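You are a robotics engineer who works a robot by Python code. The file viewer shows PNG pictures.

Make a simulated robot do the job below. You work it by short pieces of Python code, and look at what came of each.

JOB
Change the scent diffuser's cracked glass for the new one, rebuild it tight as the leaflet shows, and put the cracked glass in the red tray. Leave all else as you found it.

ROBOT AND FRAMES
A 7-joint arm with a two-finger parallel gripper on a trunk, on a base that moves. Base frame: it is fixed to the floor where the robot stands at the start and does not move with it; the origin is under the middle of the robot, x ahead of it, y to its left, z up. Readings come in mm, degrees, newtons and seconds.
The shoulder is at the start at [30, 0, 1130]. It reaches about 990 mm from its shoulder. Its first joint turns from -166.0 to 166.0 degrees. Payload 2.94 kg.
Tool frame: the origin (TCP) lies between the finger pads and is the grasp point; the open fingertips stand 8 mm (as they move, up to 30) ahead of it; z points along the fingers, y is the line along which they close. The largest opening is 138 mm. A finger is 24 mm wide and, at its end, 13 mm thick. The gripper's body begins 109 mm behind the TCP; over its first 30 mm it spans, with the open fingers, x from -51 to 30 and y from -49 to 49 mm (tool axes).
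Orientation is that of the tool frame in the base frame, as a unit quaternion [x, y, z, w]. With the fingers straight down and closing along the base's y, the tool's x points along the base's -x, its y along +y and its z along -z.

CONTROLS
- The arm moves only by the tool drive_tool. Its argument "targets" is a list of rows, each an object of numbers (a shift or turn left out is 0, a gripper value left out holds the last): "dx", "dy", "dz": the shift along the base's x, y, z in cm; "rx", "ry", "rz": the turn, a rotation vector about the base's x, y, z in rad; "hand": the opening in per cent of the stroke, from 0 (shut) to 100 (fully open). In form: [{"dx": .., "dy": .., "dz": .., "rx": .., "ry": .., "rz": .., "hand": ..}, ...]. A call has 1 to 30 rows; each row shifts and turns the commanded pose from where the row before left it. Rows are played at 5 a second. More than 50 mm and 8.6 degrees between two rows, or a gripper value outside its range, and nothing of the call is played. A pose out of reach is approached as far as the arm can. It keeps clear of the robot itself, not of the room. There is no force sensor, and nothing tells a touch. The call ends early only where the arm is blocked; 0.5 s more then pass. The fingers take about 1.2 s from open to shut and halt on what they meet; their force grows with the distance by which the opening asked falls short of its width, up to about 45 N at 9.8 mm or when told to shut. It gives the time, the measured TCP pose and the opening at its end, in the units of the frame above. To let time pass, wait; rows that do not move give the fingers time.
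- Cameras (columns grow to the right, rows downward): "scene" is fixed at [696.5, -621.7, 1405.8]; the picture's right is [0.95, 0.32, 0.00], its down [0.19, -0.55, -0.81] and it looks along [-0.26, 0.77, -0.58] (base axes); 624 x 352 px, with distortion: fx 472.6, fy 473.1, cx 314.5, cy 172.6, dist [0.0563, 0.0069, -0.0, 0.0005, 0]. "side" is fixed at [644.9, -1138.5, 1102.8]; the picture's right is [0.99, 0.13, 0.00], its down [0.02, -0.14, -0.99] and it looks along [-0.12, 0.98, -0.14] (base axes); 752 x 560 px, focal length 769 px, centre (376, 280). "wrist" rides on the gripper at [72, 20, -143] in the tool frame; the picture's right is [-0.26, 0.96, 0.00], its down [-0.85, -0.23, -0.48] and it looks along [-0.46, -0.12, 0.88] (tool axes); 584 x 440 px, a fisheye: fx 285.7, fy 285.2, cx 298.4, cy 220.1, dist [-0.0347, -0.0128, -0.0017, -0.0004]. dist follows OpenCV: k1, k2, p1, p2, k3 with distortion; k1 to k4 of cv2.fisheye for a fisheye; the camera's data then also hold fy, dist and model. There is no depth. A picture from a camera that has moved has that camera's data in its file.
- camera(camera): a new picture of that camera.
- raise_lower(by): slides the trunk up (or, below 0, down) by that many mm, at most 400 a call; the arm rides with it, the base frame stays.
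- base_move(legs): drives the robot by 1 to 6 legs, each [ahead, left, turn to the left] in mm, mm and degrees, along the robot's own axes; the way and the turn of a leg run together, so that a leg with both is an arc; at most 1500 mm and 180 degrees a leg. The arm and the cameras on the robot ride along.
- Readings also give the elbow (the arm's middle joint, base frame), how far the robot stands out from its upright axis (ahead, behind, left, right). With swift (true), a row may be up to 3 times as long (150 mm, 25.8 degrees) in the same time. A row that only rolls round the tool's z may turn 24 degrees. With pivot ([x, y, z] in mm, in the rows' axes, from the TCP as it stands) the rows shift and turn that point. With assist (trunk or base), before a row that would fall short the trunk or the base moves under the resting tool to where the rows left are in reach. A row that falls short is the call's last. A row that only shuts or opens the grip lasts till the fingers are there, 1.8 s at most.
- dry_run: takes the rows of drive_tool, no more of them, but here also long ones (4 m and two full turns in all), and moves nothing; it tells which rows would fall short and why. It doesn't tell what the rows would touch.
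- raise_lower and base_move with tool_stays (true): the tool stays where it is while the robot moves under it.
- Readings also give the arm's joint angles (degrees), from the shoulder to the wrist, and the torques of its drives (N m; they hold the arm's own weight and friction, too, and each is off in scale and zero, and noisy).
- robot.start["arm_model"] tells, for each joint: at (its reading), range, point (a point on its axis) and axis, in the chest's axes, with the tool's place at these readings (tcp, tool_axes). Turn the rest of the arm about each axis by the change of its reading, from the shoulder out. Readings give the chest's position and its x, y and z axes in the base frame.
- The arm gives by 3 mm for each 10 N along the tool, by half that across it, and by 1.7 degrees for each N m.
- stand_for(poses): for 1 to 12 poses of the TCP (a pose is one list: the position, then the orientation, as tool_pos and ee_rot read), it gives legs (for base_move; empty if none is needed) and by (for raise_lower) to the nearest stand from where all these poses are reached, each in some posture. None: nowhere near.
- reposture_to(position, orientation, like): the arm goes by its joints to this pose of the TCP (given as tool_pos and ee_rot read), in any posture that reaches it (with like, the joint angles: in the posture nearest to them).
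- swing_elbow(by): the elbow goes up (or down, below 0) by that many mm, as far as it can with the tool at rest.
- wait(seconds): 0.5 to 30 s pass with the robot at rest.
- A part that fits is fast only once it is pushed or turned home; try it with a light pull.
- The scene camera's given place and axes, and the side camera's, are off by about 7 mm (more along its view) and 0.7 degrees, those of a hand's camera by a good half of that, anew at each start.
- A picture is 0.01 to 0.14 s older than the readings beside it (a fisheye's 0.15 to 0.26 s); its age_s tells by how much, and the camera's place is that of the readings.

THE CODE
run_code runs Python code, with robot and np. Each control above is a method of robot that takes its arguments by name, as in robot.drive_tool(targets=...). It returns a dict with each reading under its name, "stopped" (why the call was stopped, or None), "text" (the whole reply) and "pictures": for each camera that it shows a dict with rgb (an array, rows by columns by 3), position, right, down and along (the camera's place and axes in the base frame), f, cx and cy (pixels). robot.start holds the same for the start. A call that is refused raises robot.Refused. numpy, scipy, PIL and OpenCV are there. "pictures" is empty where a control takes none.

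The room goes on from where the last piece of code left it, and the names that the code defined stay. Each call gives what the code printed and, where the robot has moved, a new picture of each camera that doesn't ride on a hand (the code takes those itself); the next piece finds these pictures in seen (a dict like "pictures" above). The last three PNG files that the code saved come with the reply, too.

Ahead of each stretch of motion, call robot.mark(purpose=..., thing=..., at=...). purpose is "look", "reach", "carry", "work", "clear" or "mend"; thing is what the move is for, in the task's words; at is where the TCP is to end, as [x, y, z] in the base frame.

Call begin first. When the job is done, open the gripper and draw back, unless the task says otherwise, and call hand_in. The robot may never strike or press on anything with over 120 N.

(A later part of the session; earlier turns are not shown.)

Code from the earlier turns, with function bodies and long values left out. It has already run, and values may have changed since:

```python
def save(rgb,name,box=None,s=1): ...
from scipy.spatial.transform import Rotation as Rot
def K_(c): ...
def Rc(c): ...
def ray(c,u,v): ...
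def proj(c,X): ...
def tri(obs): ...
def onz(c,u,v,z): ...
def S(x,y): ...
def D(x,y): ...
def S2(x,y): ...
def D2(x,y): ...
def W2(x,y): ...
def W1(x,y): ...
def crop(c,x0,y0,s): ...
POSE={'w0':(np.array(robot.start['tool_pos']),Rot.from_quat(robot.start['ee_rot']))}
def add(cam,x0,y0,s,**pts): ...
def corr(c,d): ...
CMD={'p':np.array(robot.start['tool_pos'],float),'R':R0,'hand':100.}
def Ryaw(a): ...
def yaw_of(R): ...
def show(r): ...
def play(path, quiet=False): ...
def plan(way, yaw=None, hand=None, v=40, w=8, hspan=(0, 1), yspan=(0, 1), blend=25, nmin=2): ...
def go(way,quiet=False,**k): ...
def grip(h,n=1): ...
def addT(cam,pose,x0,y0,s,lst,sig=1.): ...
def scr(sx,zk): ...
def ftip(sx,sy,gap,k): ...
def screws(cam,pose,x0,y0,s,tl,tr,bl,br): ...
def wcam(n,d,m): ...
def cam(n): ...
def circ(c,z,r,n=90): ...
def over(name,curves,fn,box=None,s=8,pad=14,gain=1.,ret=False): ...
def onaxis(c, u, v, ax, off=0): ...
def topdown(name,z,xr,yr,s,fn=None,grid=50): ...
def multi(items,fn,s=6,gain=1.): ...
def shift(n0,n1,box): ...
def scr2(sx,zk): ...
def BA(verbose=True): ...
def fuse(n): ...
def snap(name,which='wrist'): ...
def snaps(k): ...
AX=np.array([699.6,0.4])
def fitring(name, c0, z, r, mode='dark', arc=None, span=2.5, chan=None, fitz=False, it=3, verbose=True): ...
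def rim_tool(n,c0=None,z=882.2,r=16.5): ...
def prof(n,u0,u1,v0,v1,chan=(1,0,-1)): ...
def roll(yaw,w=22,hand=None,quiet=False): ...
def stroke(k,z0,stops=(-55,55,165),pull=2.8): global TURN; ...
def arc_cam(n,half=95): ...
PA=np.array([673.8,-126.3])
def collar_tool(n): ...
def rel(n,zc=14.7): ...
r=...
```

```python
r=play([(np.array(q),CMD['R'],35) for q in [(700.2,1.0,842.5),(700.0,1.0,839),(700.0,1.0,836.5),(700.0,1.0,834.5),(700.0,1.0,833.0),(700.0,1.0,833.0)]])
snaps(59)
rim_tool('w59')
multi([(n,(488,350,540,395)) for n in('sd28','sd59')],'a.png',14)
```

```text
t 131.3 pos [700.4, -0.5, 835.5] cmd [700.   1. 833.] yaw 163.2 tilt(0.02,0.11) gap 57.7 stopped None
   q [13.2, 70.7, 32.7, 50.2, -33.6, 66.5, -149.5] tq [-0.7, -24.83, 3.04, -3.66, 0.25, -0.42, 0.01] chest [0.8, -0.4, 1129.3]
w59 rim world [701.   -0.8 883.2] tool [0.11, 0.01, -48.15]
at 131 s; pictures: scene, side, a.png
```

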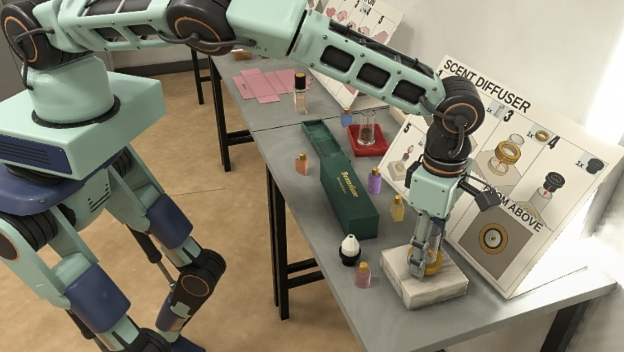

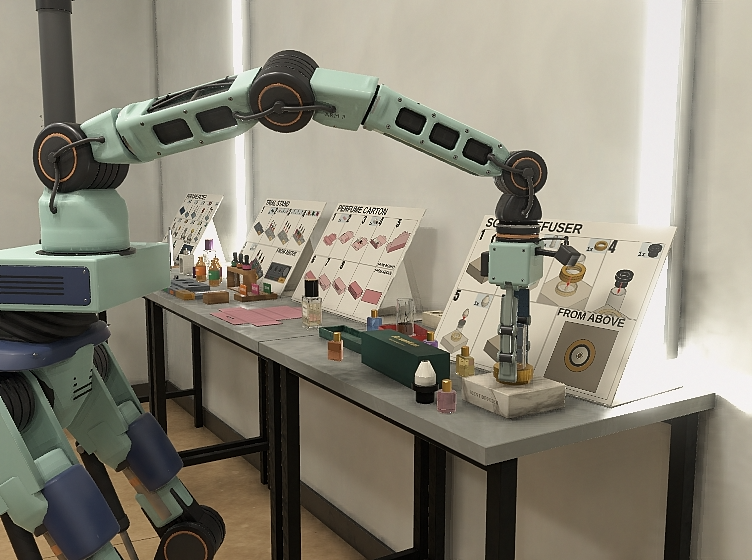

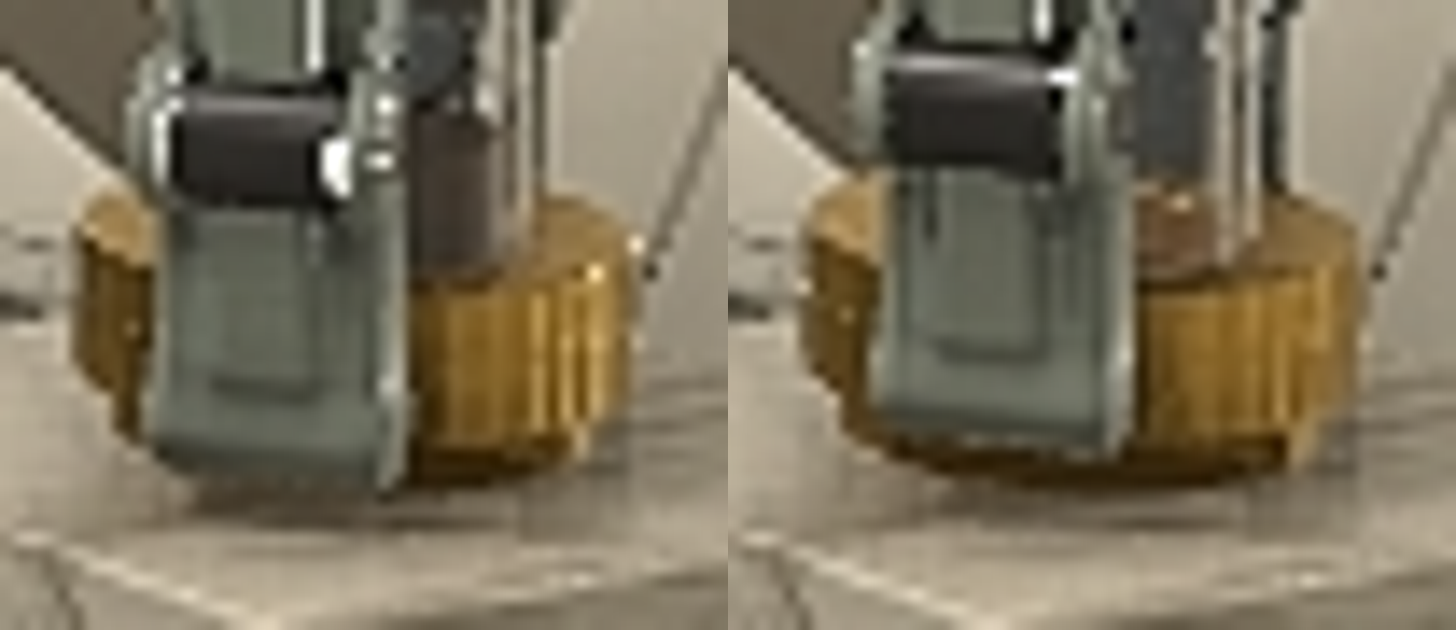

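```python
robot.mark(purpose='work',thing='screw the gold collar down tight',at=[699.6,0.3,830])
def turn_to(y,P_,w=18,h=35,settle=0):
    yy=CMD['yaw']; s=np.sign(y-yy); n=int(np.ceil((abs(y-yy)-10)/w))
    ys=[yy+5*s]+list(np.linspace(yy+5*s,y-5*s,n+1)[1:])+[y]*(1+settle)
    r=play([(np.array(P_,float),Ryaw(a),h) for a in ys]); CMD['yaw']=y; return r
SCR=0;k=60
for y,z in [(75,832.8),(-45,832.4),(-163,832.0)]:
    SCR+=CMD['yaw']-y
    r=turn_to(y,(700.1,0.6,z),w=15)
    snaps(k);rim_tool('w%d'%k);k+=1
    print('screwed',SCR)
    if abs(r['joint torques'][6])>.12: break
print(shift('sd0','sd%d'%(k-1),(466,392,570,410)))
multi([(n,(488,350,540,395)) for n in('sd23','sd%d'%(k-1))],'a.png',14)
```

```text
t 133.3 pos [699.5, -1.9, 834.9] cmd [700.1   0.6 832.8] yaw 75.5 tilt(0.32,-0.04) gap 57.7 stopped None
   q [8.2, 68.0, 19.3, 51.2, -19.9, 63.3, -66.9] tq [-0.1, -24.51, 1.84, -4.67, 0.25, -0.54, 0.02] chest [0.8, -0.3, 1129.7]
w60 rim world [698.5  -1.7 883.4] tool [0.27, 0.39, -48.41]
screwed 88
t 135.6 pos [699.8, 0.6, 834.2] cmd [700.1   0.6 832.4] yaw -44.7 tilt(-0.11,0.04) gap 57.7 stopped None
   q [-1.4, 67.1, -3.3, 50.6, 3.4, 62.5, 43.2] tq [0.66, -24.96, -1.01, -5.42, -0.3, -0.71, 0.01] chest [0.7, -0.1, 1129.7]
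w61 rim world [699.4   1.  882.7] tool [0.71, 0.17, -48.73]
screwed 208
t 137.9 pos [701.0, 0.5, 833.8] cmd [700.1   0.6 832. ] yaw -162.9 tilt(0.10,0.13) gap 57.7 stopped None
   q [-10.1, 69.0, -24.5, 50.8, 25.6, 64.3, 151.9] tq [-0.17, -24.34, -2.29, -4.08, 0.02, 0.2, 0.02] chest [1.0, -0.3, 1129.7]
w62 rim world [701.5  -0.3 883.5] tool [0.48, 0.0, -49.29]
screwed 326
[-0.0, 0.02, 0.98]
at 138 s; pictures: scene, side, a.png
```

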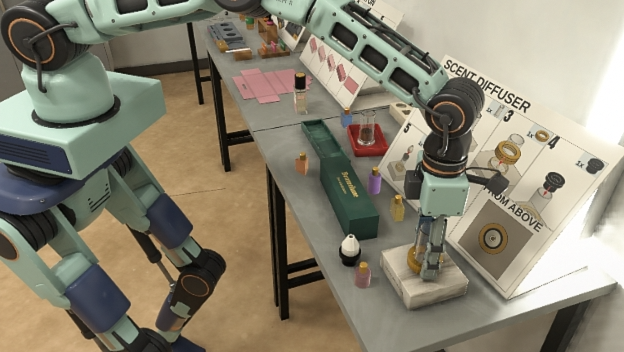

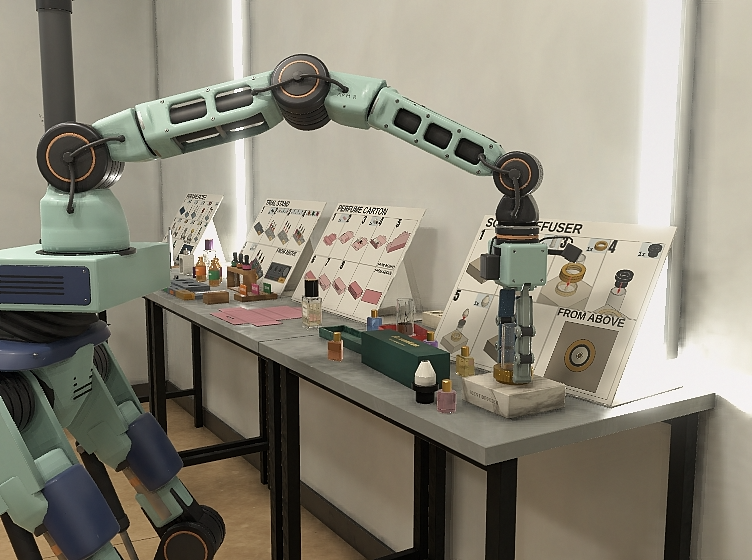

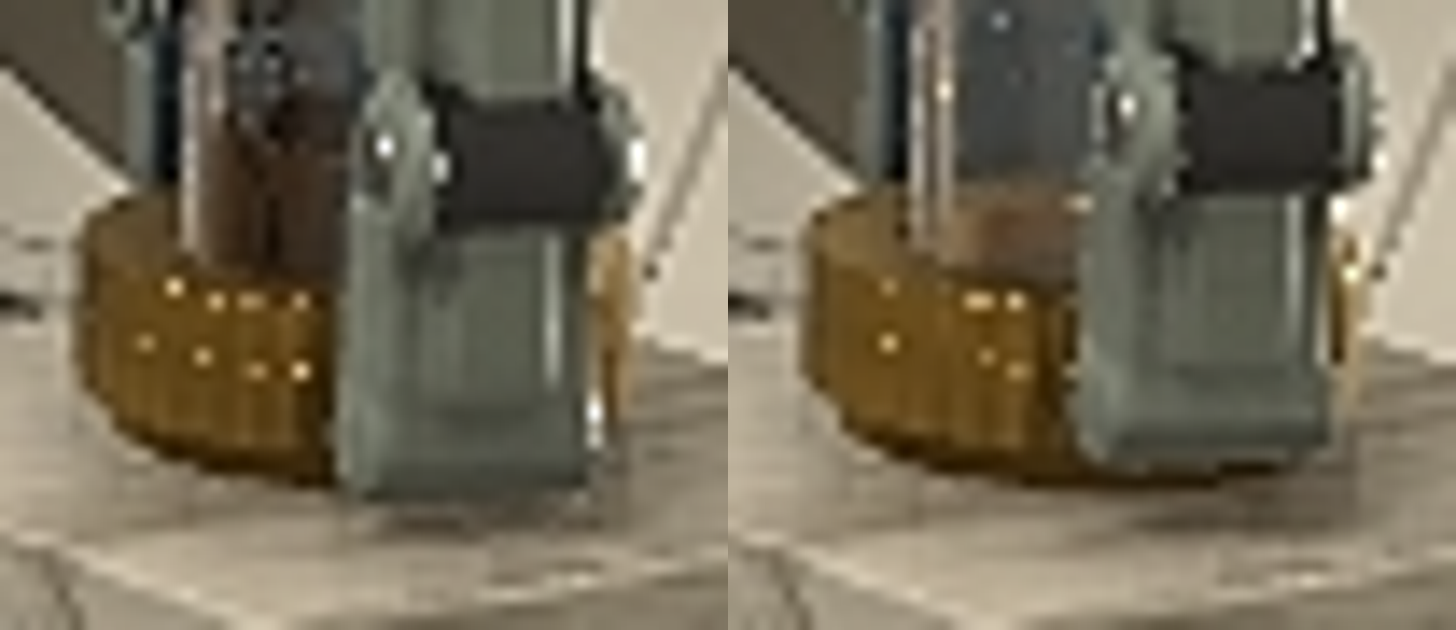

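```python
def rewind(z,y=165):
    play([(np.array([700.1,0.6,z]),CMD['R'],35)],quiet=True)
    play([(CMD['p'],CMD['R'],53)],quiet=True)
    roll(y,quiet=True)
    return grip(35)
r=rewind(833.0)
snaps(k);rim_tool('w%d'%k);k+=1
for y,z in [(0,831.4),(-163,830.8)]:
    SCR+=CMD['yaw']-y
    r=turn_to(y,(700.1,0.6,z),w=18)
    snaps(k);rim_tool('w%d'%k);k+=1
    print('screwed',SCR)
    if abs(r['joint torques'][6])>.12: break
print(shift('sd0','sd%d'%(k-1),(466,392,570,410)))
multi([(n,(488,350,540,395)) for n in('sd17','sd%d'%(k-1))],'a.png',14)
```

```text
t 143.7 pos [699.4, -0.4, 830.4] cmd [700.1   0.6 833. ] yaw 165.3 tilt(0.14,0.21) gap 59.0 stopped None
   q [13.9, 71.0, 34.3, 51.2, -35.5, 66.0, -150.7] tq [-0.02, -27.37, 3.52, -5.09, -0.02, 0.26, -0.02] chest [1.3, -0.3, 1128.9]
w63 rim world [700.4  -1.3 882.9] tool [0.97, 0.06, -52.12]
t 146.3 pos [700.5, 1.0, 831.1] cmd [700.1   0.6 831.4] yaw 0.2 tilt(-0.11,-0.00) gap 59.0 stopped None
   q [1.8, 67.2, 4.5, 50.9, -4.8, 62.1, 2.0] tq [0.09, -26.66, 0.42, -4.89, 0.05, 0.03, -0.02] chest [1.1, -0.3, 1128.9]
w64 rim world [698.7   0.8 883. ] tool [1.42, 0.5, -52.84]
screwed 491
t 148.8 pos [699.5, -0.3, 830.5] cmd [700.1   0.6 830.8] yaw -162.9 tilt(0.10,0.13) gap 59.0 stopped None
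   q [-10.2, 69.2, -24.8, 51.0, 26.1, 64.0, 151.6] tq [-0.2, -25.54, -2.3, -4.59, 0.24, 0.23, 0.03] chest [1.1, -0.3, 1128.9]
w65 rim world [701.1   0.1 882.9] tool [0.92, -0.04, -53.09]
screwed 654
[-0.01, 0.04, 0.98]
at 149 s; pictures: scene, side, a.png
```

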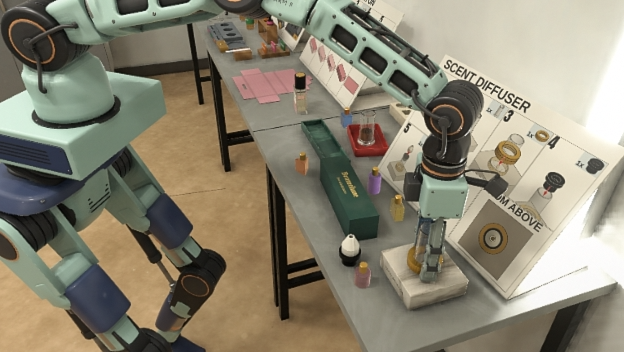

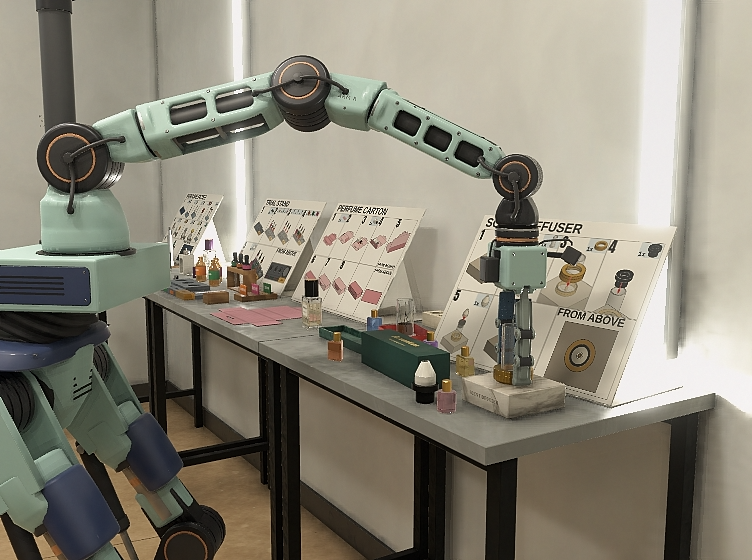

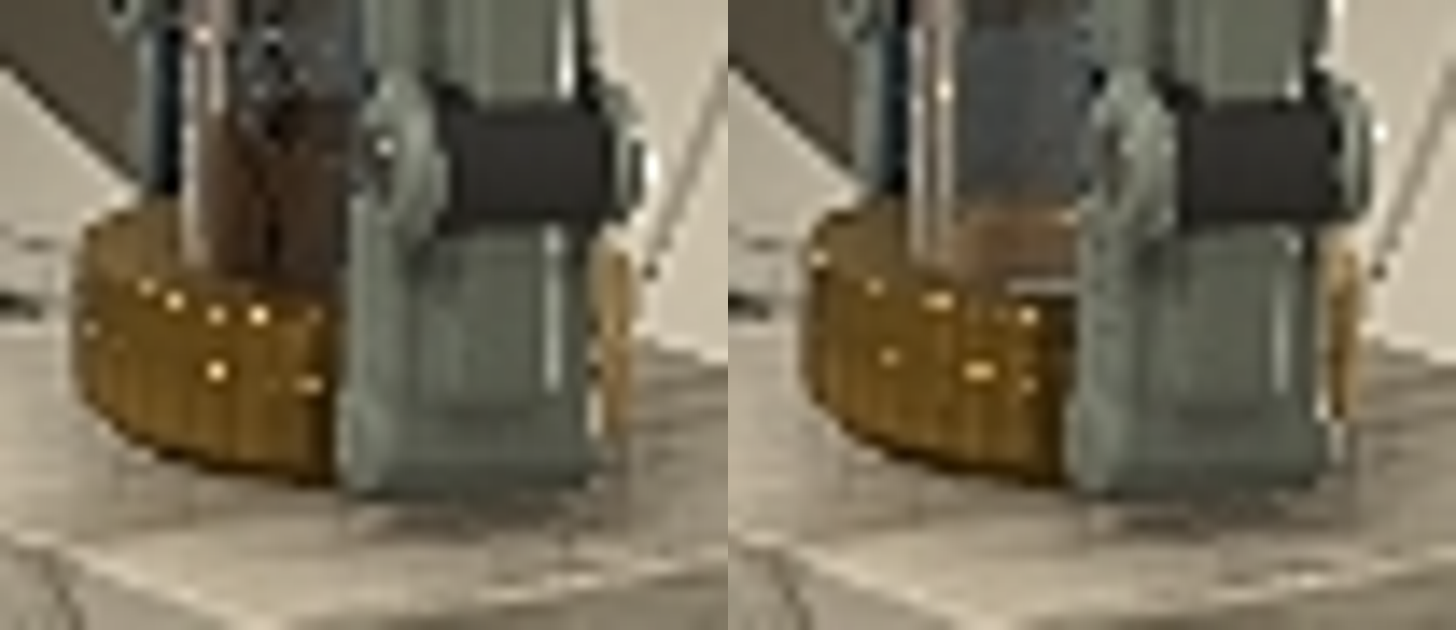

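```python
r=rewind(832.0)
snaps(k);rim_tool('w%d'%k);k+=1
for y,z in [(10,830.2),(-100,829.8),(-135,829.7),(-163,829.6)]:
    SCR+=CMD['yaw']-y
    r=turn_to(y,(700.1,0.6,z),w=18 if y>-110 else 12)
    snaps(k);rim_tool('w%d'%k);k+=1
    print('screwed',SCR)
    if abs(r['joint torques'][6])>.1: break
print(shift('sd0','sd%d'%(k-1),(466,392,570,410)))
multi([(n,(488,350,540,395)) for n in('sd11','sd%d'%(k-1))],'a.png',14)
```

```text
t 154.8 pos [700.7, 0.2, 830.2] cmd [700.1   0.6 832. ] yaw 165.4 tilt(-0.13,-0.10) gap 58.1 stopped None
   q [13.4, 70.9, 33.2, 50.9, -34.6, 66.0, -151.0] tq [0.67, -27.79, 2.74, -4.86, -0.46, 0.39, -0.01] chest [-0.4, -0.6, 1128.8]
w66 rim world [701.3  -0.7 883.4] tool [0.97, 0.35, -53.24]
t 157.4 pos [699.7, -0.9, 828.9] cmd [700.1   0.6 830.2] yaw 10.2 tilt(0.10,0.12) gap 58.1 stopped None
   q [3.4, 67.6, 7.8, 51.0, -8.1, 61.8, -6.7] tq [-0.07, -26.47, 0.81, -4.83, 0.17, 0.23, 0.0] chest [0.3, 0.3, 1131.1]
w67 rim world [697.9  -0.2 883.1] tool [1.37, 0.91, -53.94]
screwed 809
t 159.3 pos [699.8, -0.7, 828.5] cmd [700.1   0.6 829.8] yaw -100.0 tilt(0.16,-0.01) gap 58.1 stopped None
   q [-5.5, 68.0, -12.9, 51.0, 13.6, 62.1, 94.1] tq [-0.4, -25.56, -1.13, -4.71, 0.27, 0.28, 0.02] chest [0.3, 0.3, 1131.1]
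w68 rim world [700.5   1.2 882.6] tool [1.13, 0.22, -53.99]
screwed 919
t 160.7 pos [699.9, 0.4, 829.5] cmd [700.1   0.6 829.7] yaw -135.2 tilt(0.04,-0.11) gap 58.1 stopped None
   q [-8.1, 68.7, -19.3, 50.9, 20.2, 62.8, 126.5] tq [-0.33, -25.52, -1.82, -4.72, 0.17, 0.13, 0.01] chest [0.3, 0.3, 1131.1]
w69 rim world [700.8   1.3 883.3] tool [0.9, 0.17, -54.02]
screwed 954
t 161.9 pos [699.9, 0.4, 829.4] cmd [700.1   0.6 829.6] yaw -162.6 tilt(0.13,-0.10) gap 58.1 stopped None
   q [-10.0, 69.5, -24.0, 50.9, 25.1, 63.6, 152.0] tq [-0.17, -25.9, -1.93, -4.42, 0.18, 0.25, 0.04] chest [0.3, 0.3, 1131.1]
w70 rim world [700.3   0.3 883.4] tool [0.82, 0.22, -54.14]
screwed 982
[-0.02, 0.04, 0.98]
at 162 s; pictures: scene, side, a.png
```

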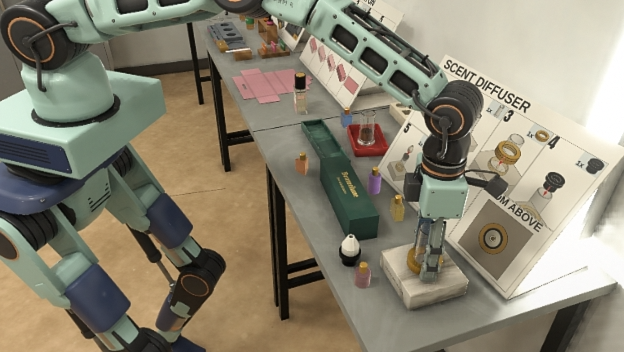

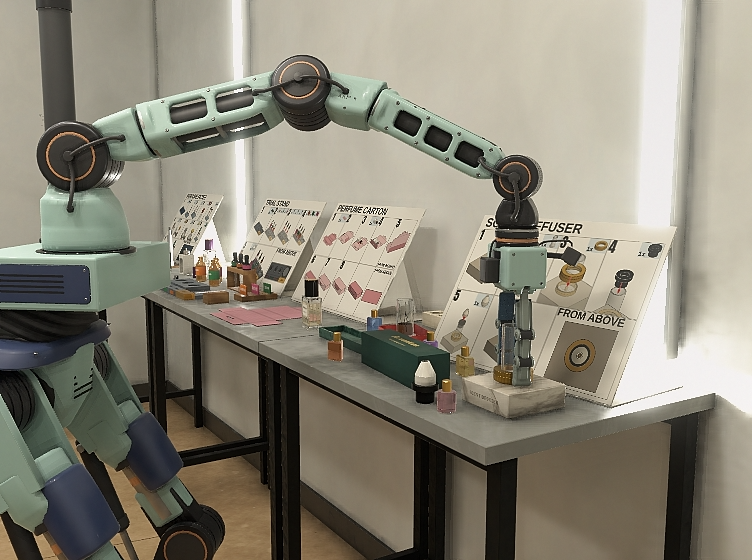

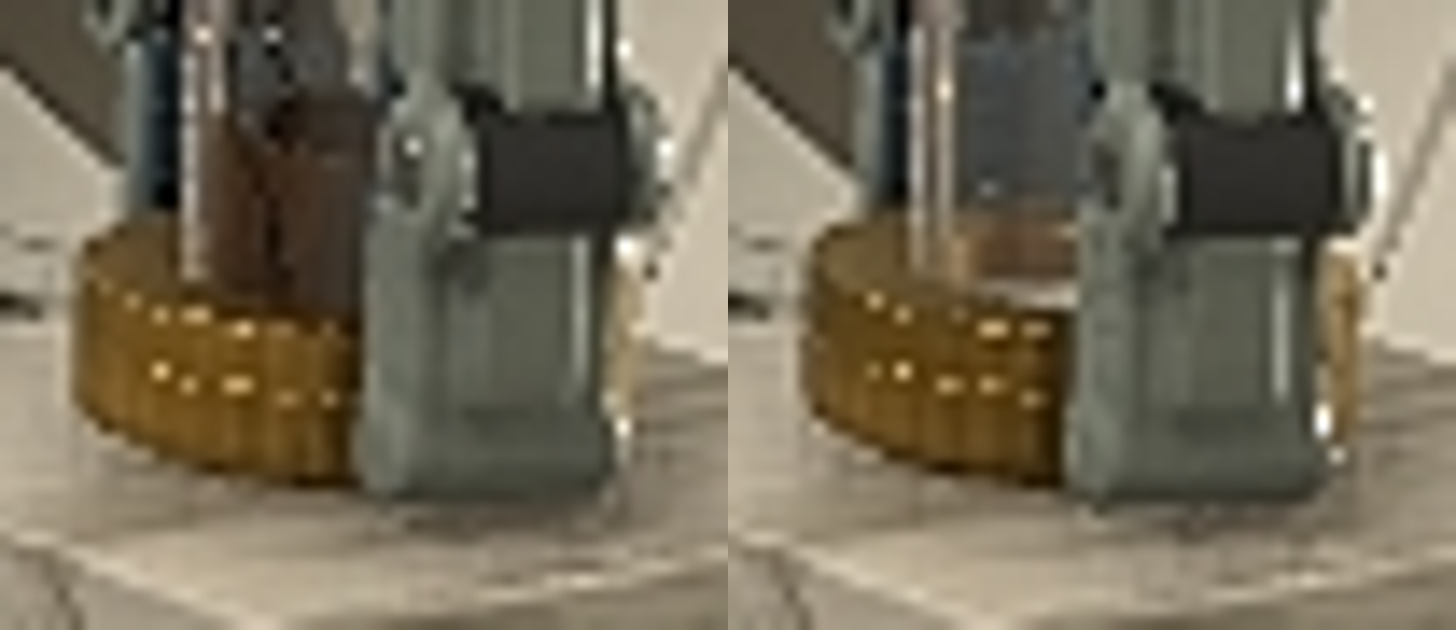

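```python
r=rewind(831.3,y=60)
snaps(k);rim_tool('w%d'%k);k+=1
K0=k-1
for i in range(18):
    y=CMD['yaw']-8; SCR+=8
    r=play([(np.array([700.1,0.6,829.3]),Ryaw(y),35)],quiet=True);CMD['yaw']=y
    print(SCR,'yaw %.1f'%yaw_of(Rot.from_quat(r['ee_rot'])),'cmd',y,r['joint torques'],r['t'])
    if abs(r['joint torques'][6])>.1: break
snaps(k);rim_tool('w%d'%k);k+=1
print(shift('sd0','sd%d'%(k-1),(466,392,570,410)))
multi([(n,(455,330,575,425)) for n in('sd%d'%K0,'sd%d'%(k-1))],'a.png',6)
```

```text
t 167.9 pos [699.6, -0.5, 828.4] cmd [700.1   0.6 831.3] yaw 60.3 tilt(0.00,0.00) gap 58.1 stopped None
   q [6.5, 68.2, 15.5, 51.1, -16.3, 62.3, -53.3] tq [-0.12, -27.88, 1.81, -5.57, 0.11, 0.17, 0.0] chest [0.7, 0.7, 1131.0]
w71 rim world [698.6  -0.9 882.8] tool [0.89, 0.46, -53.96]
990 yaw 52.2 cmd 52 [-0.08, -26.08, 1.15, -4.96, 0.09, -0.18, 0.01] 168.5
998 yaw 44.3 cmd 44 [-0.23, -26.42, 1.09, -4.76, 0.15, -0.42, 0.02] 169.0
1006 yaw 36.0 cmd 36 [-0.32, -26.42, 1.08, -4.96, 0.25, -0.32, 0.01] 169.6
1014 yaw 28.2 cmd 28 [-0.06, -26.46, 0.61, -5.04, 0.01, -0.25, 0.01] 170.1
1022 yaw 20.3 cmd 20 [-0.2, -26.49, 0.53, -5.04, 0.04, -0.32, 0.01] 170.6
1030 yaw 12.2 cmd 12 [-0.21, -26.7, 0.51, -5.31, 0.14, -0.14, 0.01] 171.2
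1038 yaw 4.2 cmd 4 [-0.1, -26.99, 0.28, -4.8, 0.1, -0.2, 0.01] 171.7
1046 yaw -3.7 cmd -4 [-0.45, -26.28, 0.25, -5.04, 0.22, 0.03, 0.01] 172.2
1054 yaw -11.6 cmd -12 [-0.23, -26.22, 0.12, -4.89, 0.17, 0.05, 0.0] 172.8
1062 yaw -19.8 cmd -20 [-0.03, -25.17, -0.24, -4.67, 0.1, 0.17, 0.07] 173.3
1070 yaw -27.4 cmd -28 [-0.34, -24.77, -0.1, -4.75, 0.32, 0.04, 0.1] 173.8
1078 yaw -35.4 cmd -36 [-0.21, -26.02, -0.26, -4.91, 0.29, 0.09, 0.14] 174.4
w72 rim world [699.1   0.6 882.5] tool [1.1, 0.16, -54.29]
[-0.01, 0.06, 0.98]
at 174 s; pictures: scene, side, a.png
```

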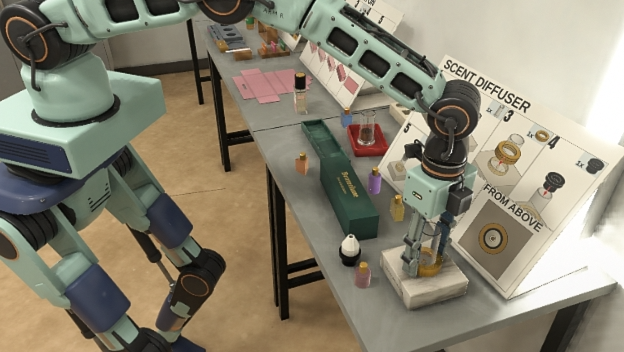

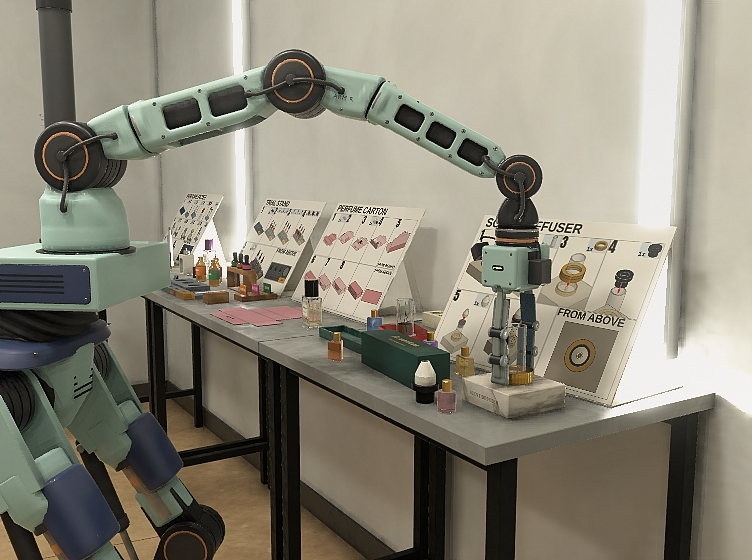

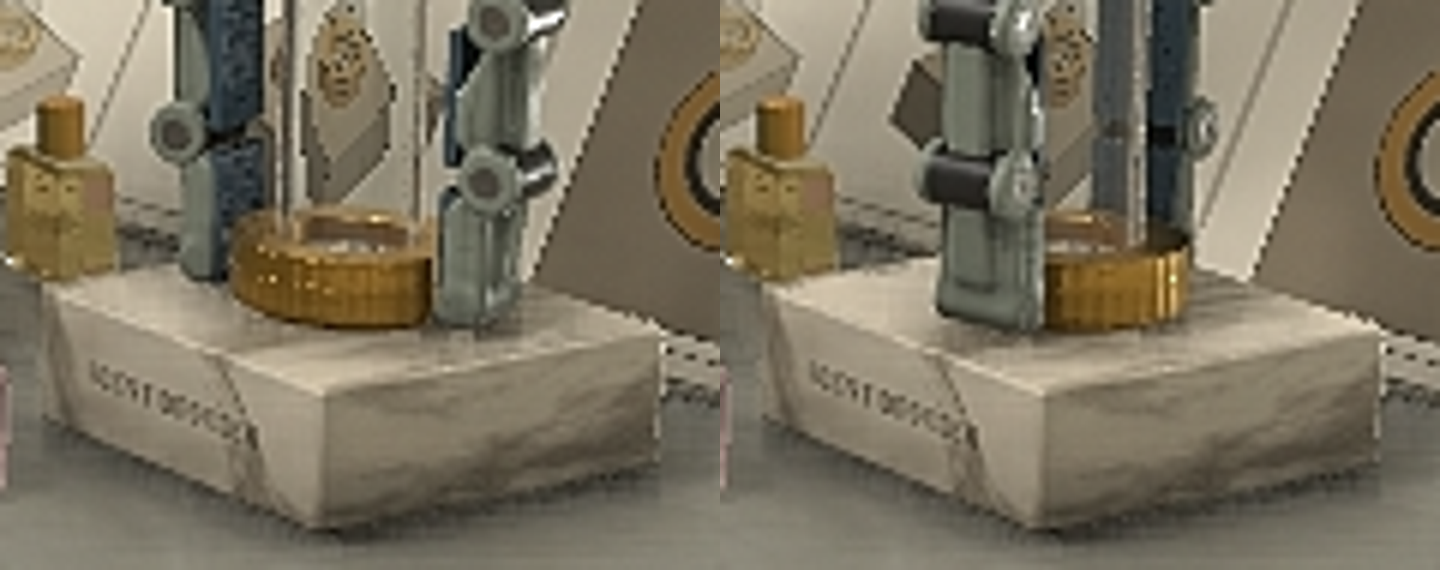

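```python
for i in range(10):
    y=CMD['yaw']-5; SCR+=5
    r=play([(np.array([700.1,0.6,829.0]),Ryaw(y),35)],quiet=True);CMD['yaw']=y
    snap('sdt','side'); s=shift('sd0','sdt',(495,392,530,410))
    print(SCR,'yaw %.1f'%yaw_of(Rot.from_quat(r['ee_rot'])),'cmd',y,r['joint torques'],s)
    if abs(r['joint torques'][6])>.6 or abs(s[0])>.4: break
snaps(k);rim_tool('w%d'%k);k+=1
multi([(n,(455,330,575,425)) for n in('sd0','sd%d'%(k-1))],'a.png',6)
```

```text
1083 yaw -39.6 cmd -41 [0.14, -24.69, -0.54, -4.86, 0.47, 0.31, 0.49] [-0.41, 0.0, 0.96]
w73 rim world [699.    1.1 882.5] tool [1.08, 0.17, -54.29]
at 175 s; pictures: scene, side, a.png
```

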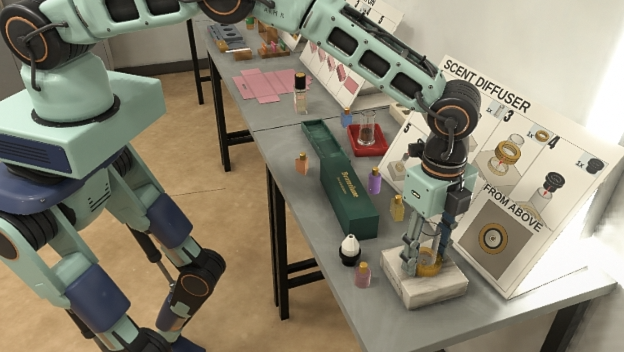

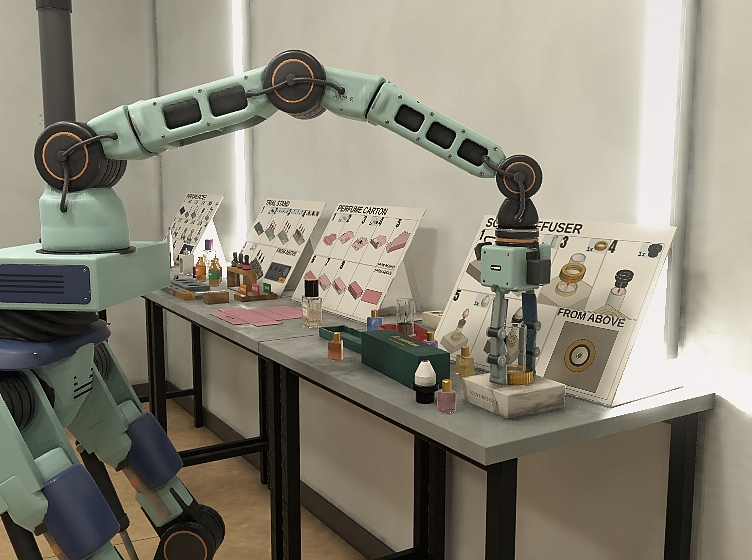

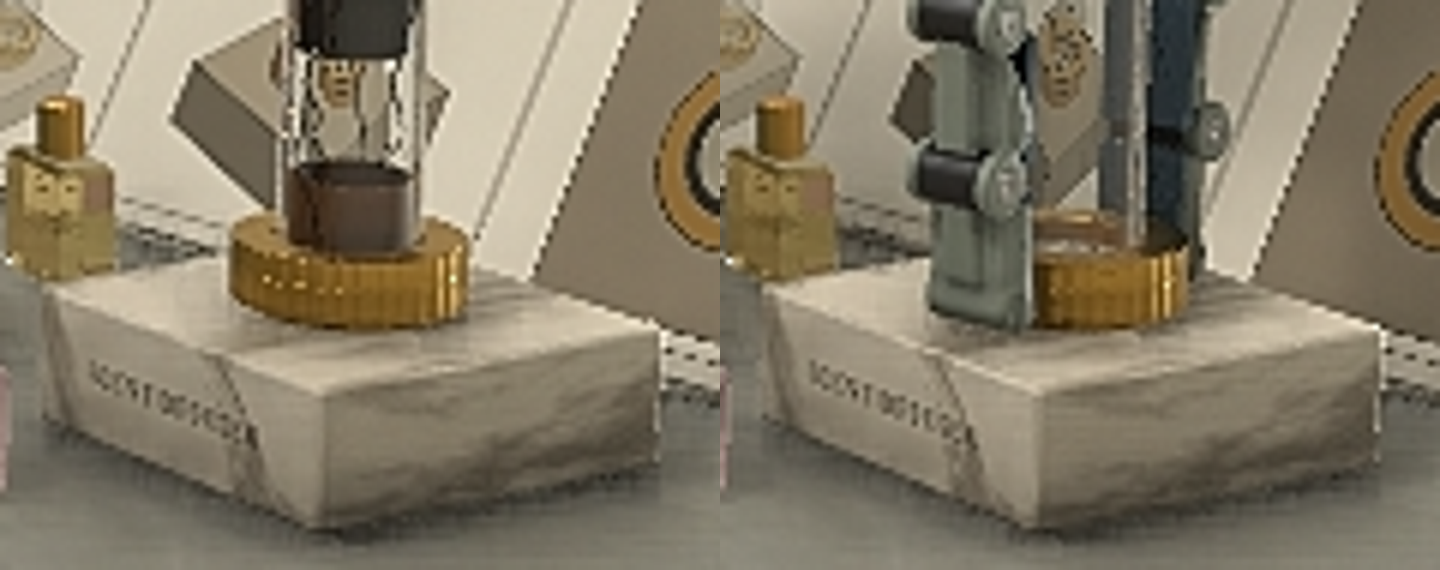

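```python
robot.mark(purpose='clear',thing='the gold collar',at=[700,0.6,925])
r=grip(53)
PC=np.array([567.2,0.8])
robot.mark(purpose='reach',thing='the black plug with its nozzle',at=[567.2,0.8,808])
r=go([(700.1,0.6,938),(630,0.8,935),(PC[0]+.5,PC[1]+.4,895),(PC[0]+.5,PC[1]+.4,860)],yaw=-50,hand=42,yspan=(.35,.9),hspan=(.4,.9),v=32,blend=22)
snaps(74)
p,R=POSE['w74'];print(p)
ZP=759.3+20
cur=[circ(PC,ZP,20),circ(PC,ZP+8.2,20),circ(PC,821.5,3.5)]
over('w74',cur,'a.png',s=10)
multi([(n,(480,310,550,400)) for n in('sd9','sd74')],'b.png',10)
for n,c0,z in(('w2',AX,924.9),('w3',AX,924.9),('w8',PC,821.5),('w74',PC,821.5)):
    x=fitring(n,c0,z,3.6,'up',span=2.2,verbose=False);p,R=POSE[n];print(n,x,np.round(R.inv().apply(np.r_[x[:2],z]-p),2).tolist())
```

```text
t 175.4 pos [699.1, 0.7, 826.1] cmd [700.1   0.6 829. ] yaw -40.5 tilt(-0.15,-0.07) gap 73.2 stopped None
   q [-1.5, 67.8, -3.4, 50.7, 3.4, 61.7, 39.1] tq [-0.35, -27.91, -0.33, -5.84, 0.22, 0.08, 0.0] chest [-0.0, -1.2, 1130.8]
t 178.3 pos [566.6, -0.9, 858.7] cmd [567.7   1.2 860. ] yaw -49.8 tilt(0.21,-0.10) gap 57.8 stopped None
   q [-2.6, 44.0, -3.5, 93.5, 3.5, 42.4, 47.2] tq [-0.06, -21.95, -0.11, -4.83, 0.12, 0.17, -0.02] chest [1.5, -0.2, 1128.9]
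[567.3  -0.5 859.2]
w74 box (254, 132, 332, 209) s 10
w2 [699.9   0.3   3.7] [-1.41, 1.08, 35.51]
w3 [699.5   0.3   3.8] [-1.3, 0.15, -15.53]
w8 [567.4   0.5   3.8] [-1.31, 0.37, -11.44]
w74 [567.5   0.1   3.7] [0.43, 0.53, 37.66]
at 178 s; pictures: scene, side, a.png, b.png
```

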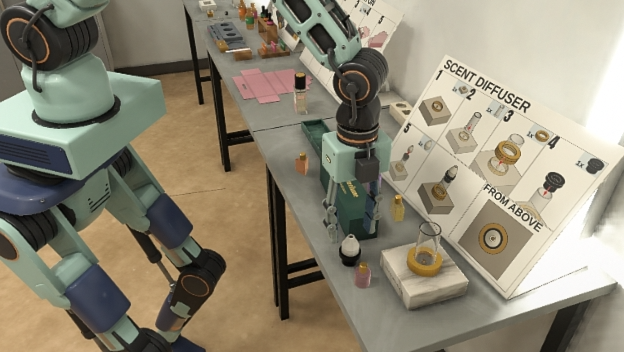

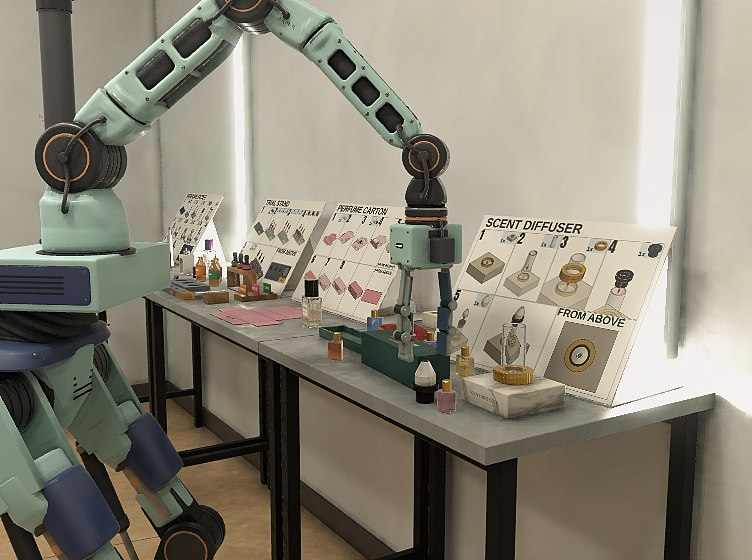

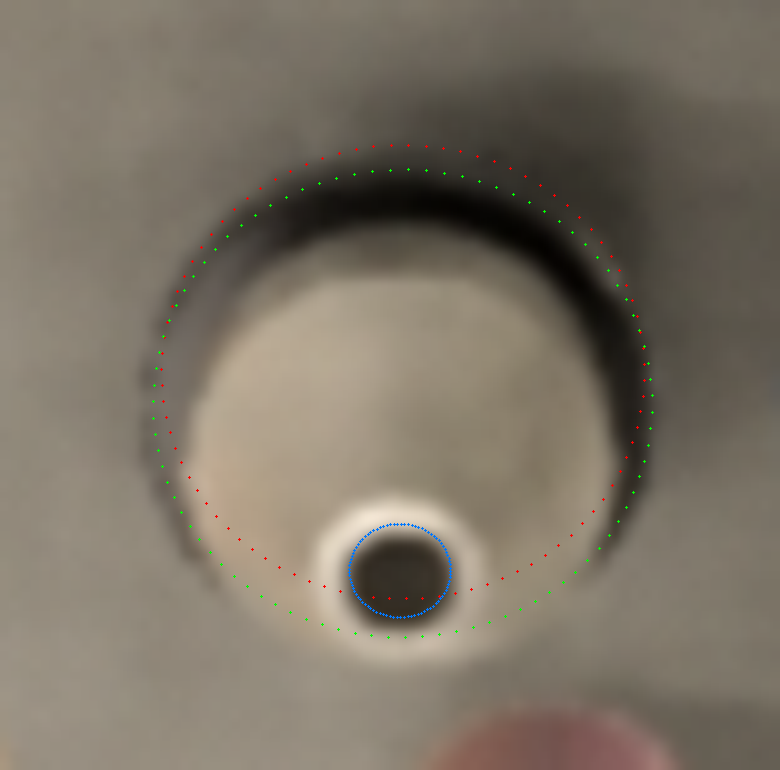

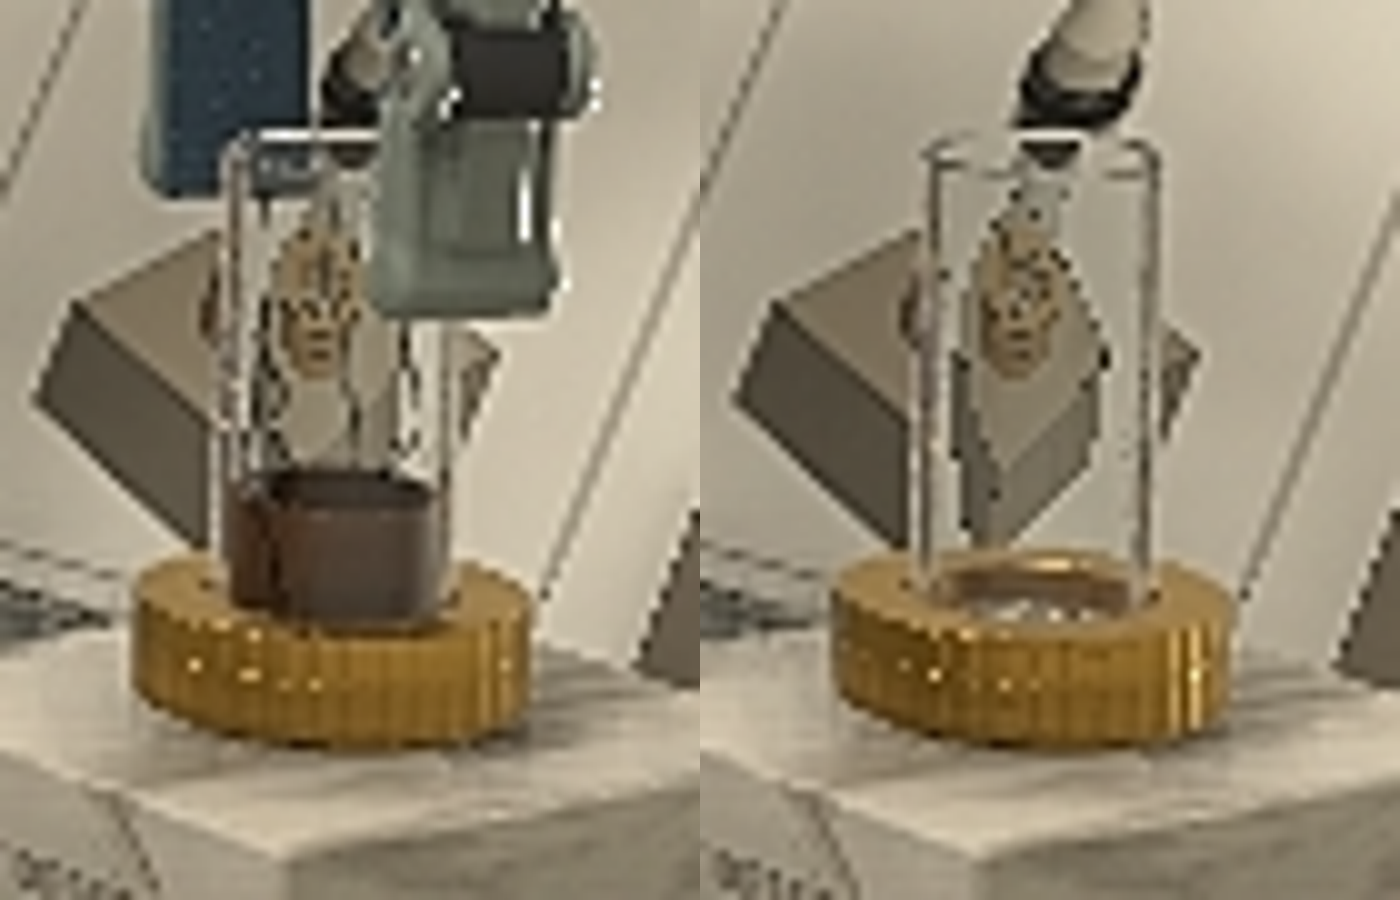

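```python
r=go([(568.0,1.7,809.2)],v=16)
snaps(75)
r=grip(20)
snaps(76)
multi([('w4',(240,140,350,250)),('w76',(240,140,350,250))],'b.png',6.5)
multi([(n,(395,340,465,420)) for n in('sd7','sd76')],'c.png',9,1.4)
robot.mark(purpose='carry',thing='the black plug with its nozzle, into the new glass',at=[699.5,0.3,910])
r=go([(568,1.7,900),(630,1,955),(700.2,0.9,962),(700.2,0.9,938)],v=30,blend=22)
snaps(77)
multi([(n,(480,260,550,360)) for n in('sd5','sd77')],'a.png',10)
```

```text
t 179.6 pos [567.2, 1.7, 808.3] cmd [568.    1.7 809.2] yaw -49.8 tilt(0.06,-0.15) gap 57.8 stopped None
   q [-2.5, 49.7, -3.3, 92.7, 4.0, 37.7, 47.1] tq [-0.12, -23.8, -0.08, -4.02, 0.09, -0.04, -0.01] chest [1.8, -0.2, 1128.9]
t 180.3 pos [567.1, 1.7, 808.5] cmd [568.    1.7 809.2] yaw -49.8 tilt(0.06,-0.15) gap 40.8 stopped None
   q [-2.5, 49.7, -3.3, 92.7, 4.0, 37.7, 47.1] tq [-0.12, -23.21, -0.12, -4.21, 0.1, -0.03, -0.02] chest [1.6, -0.2, 1128.9]
t 183.1 pos [700.9, 0.5, 934.9] cmd [700.2   0.9 938. ] yaw -49.8 tilt(0.06,-0.15) gap 40.8 stopped None
   q [-1.9, 59.2, -4.4, 49.0, 3.9, 71.8, 48.2] tq [0.01, -28.85, -0.28, -5.93, 0.1, -0.07, -0.04] chest [1.8, -0.2, 1128.8]
at 183 s; pictures: scene, side, b.png, c.png, a.png
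```

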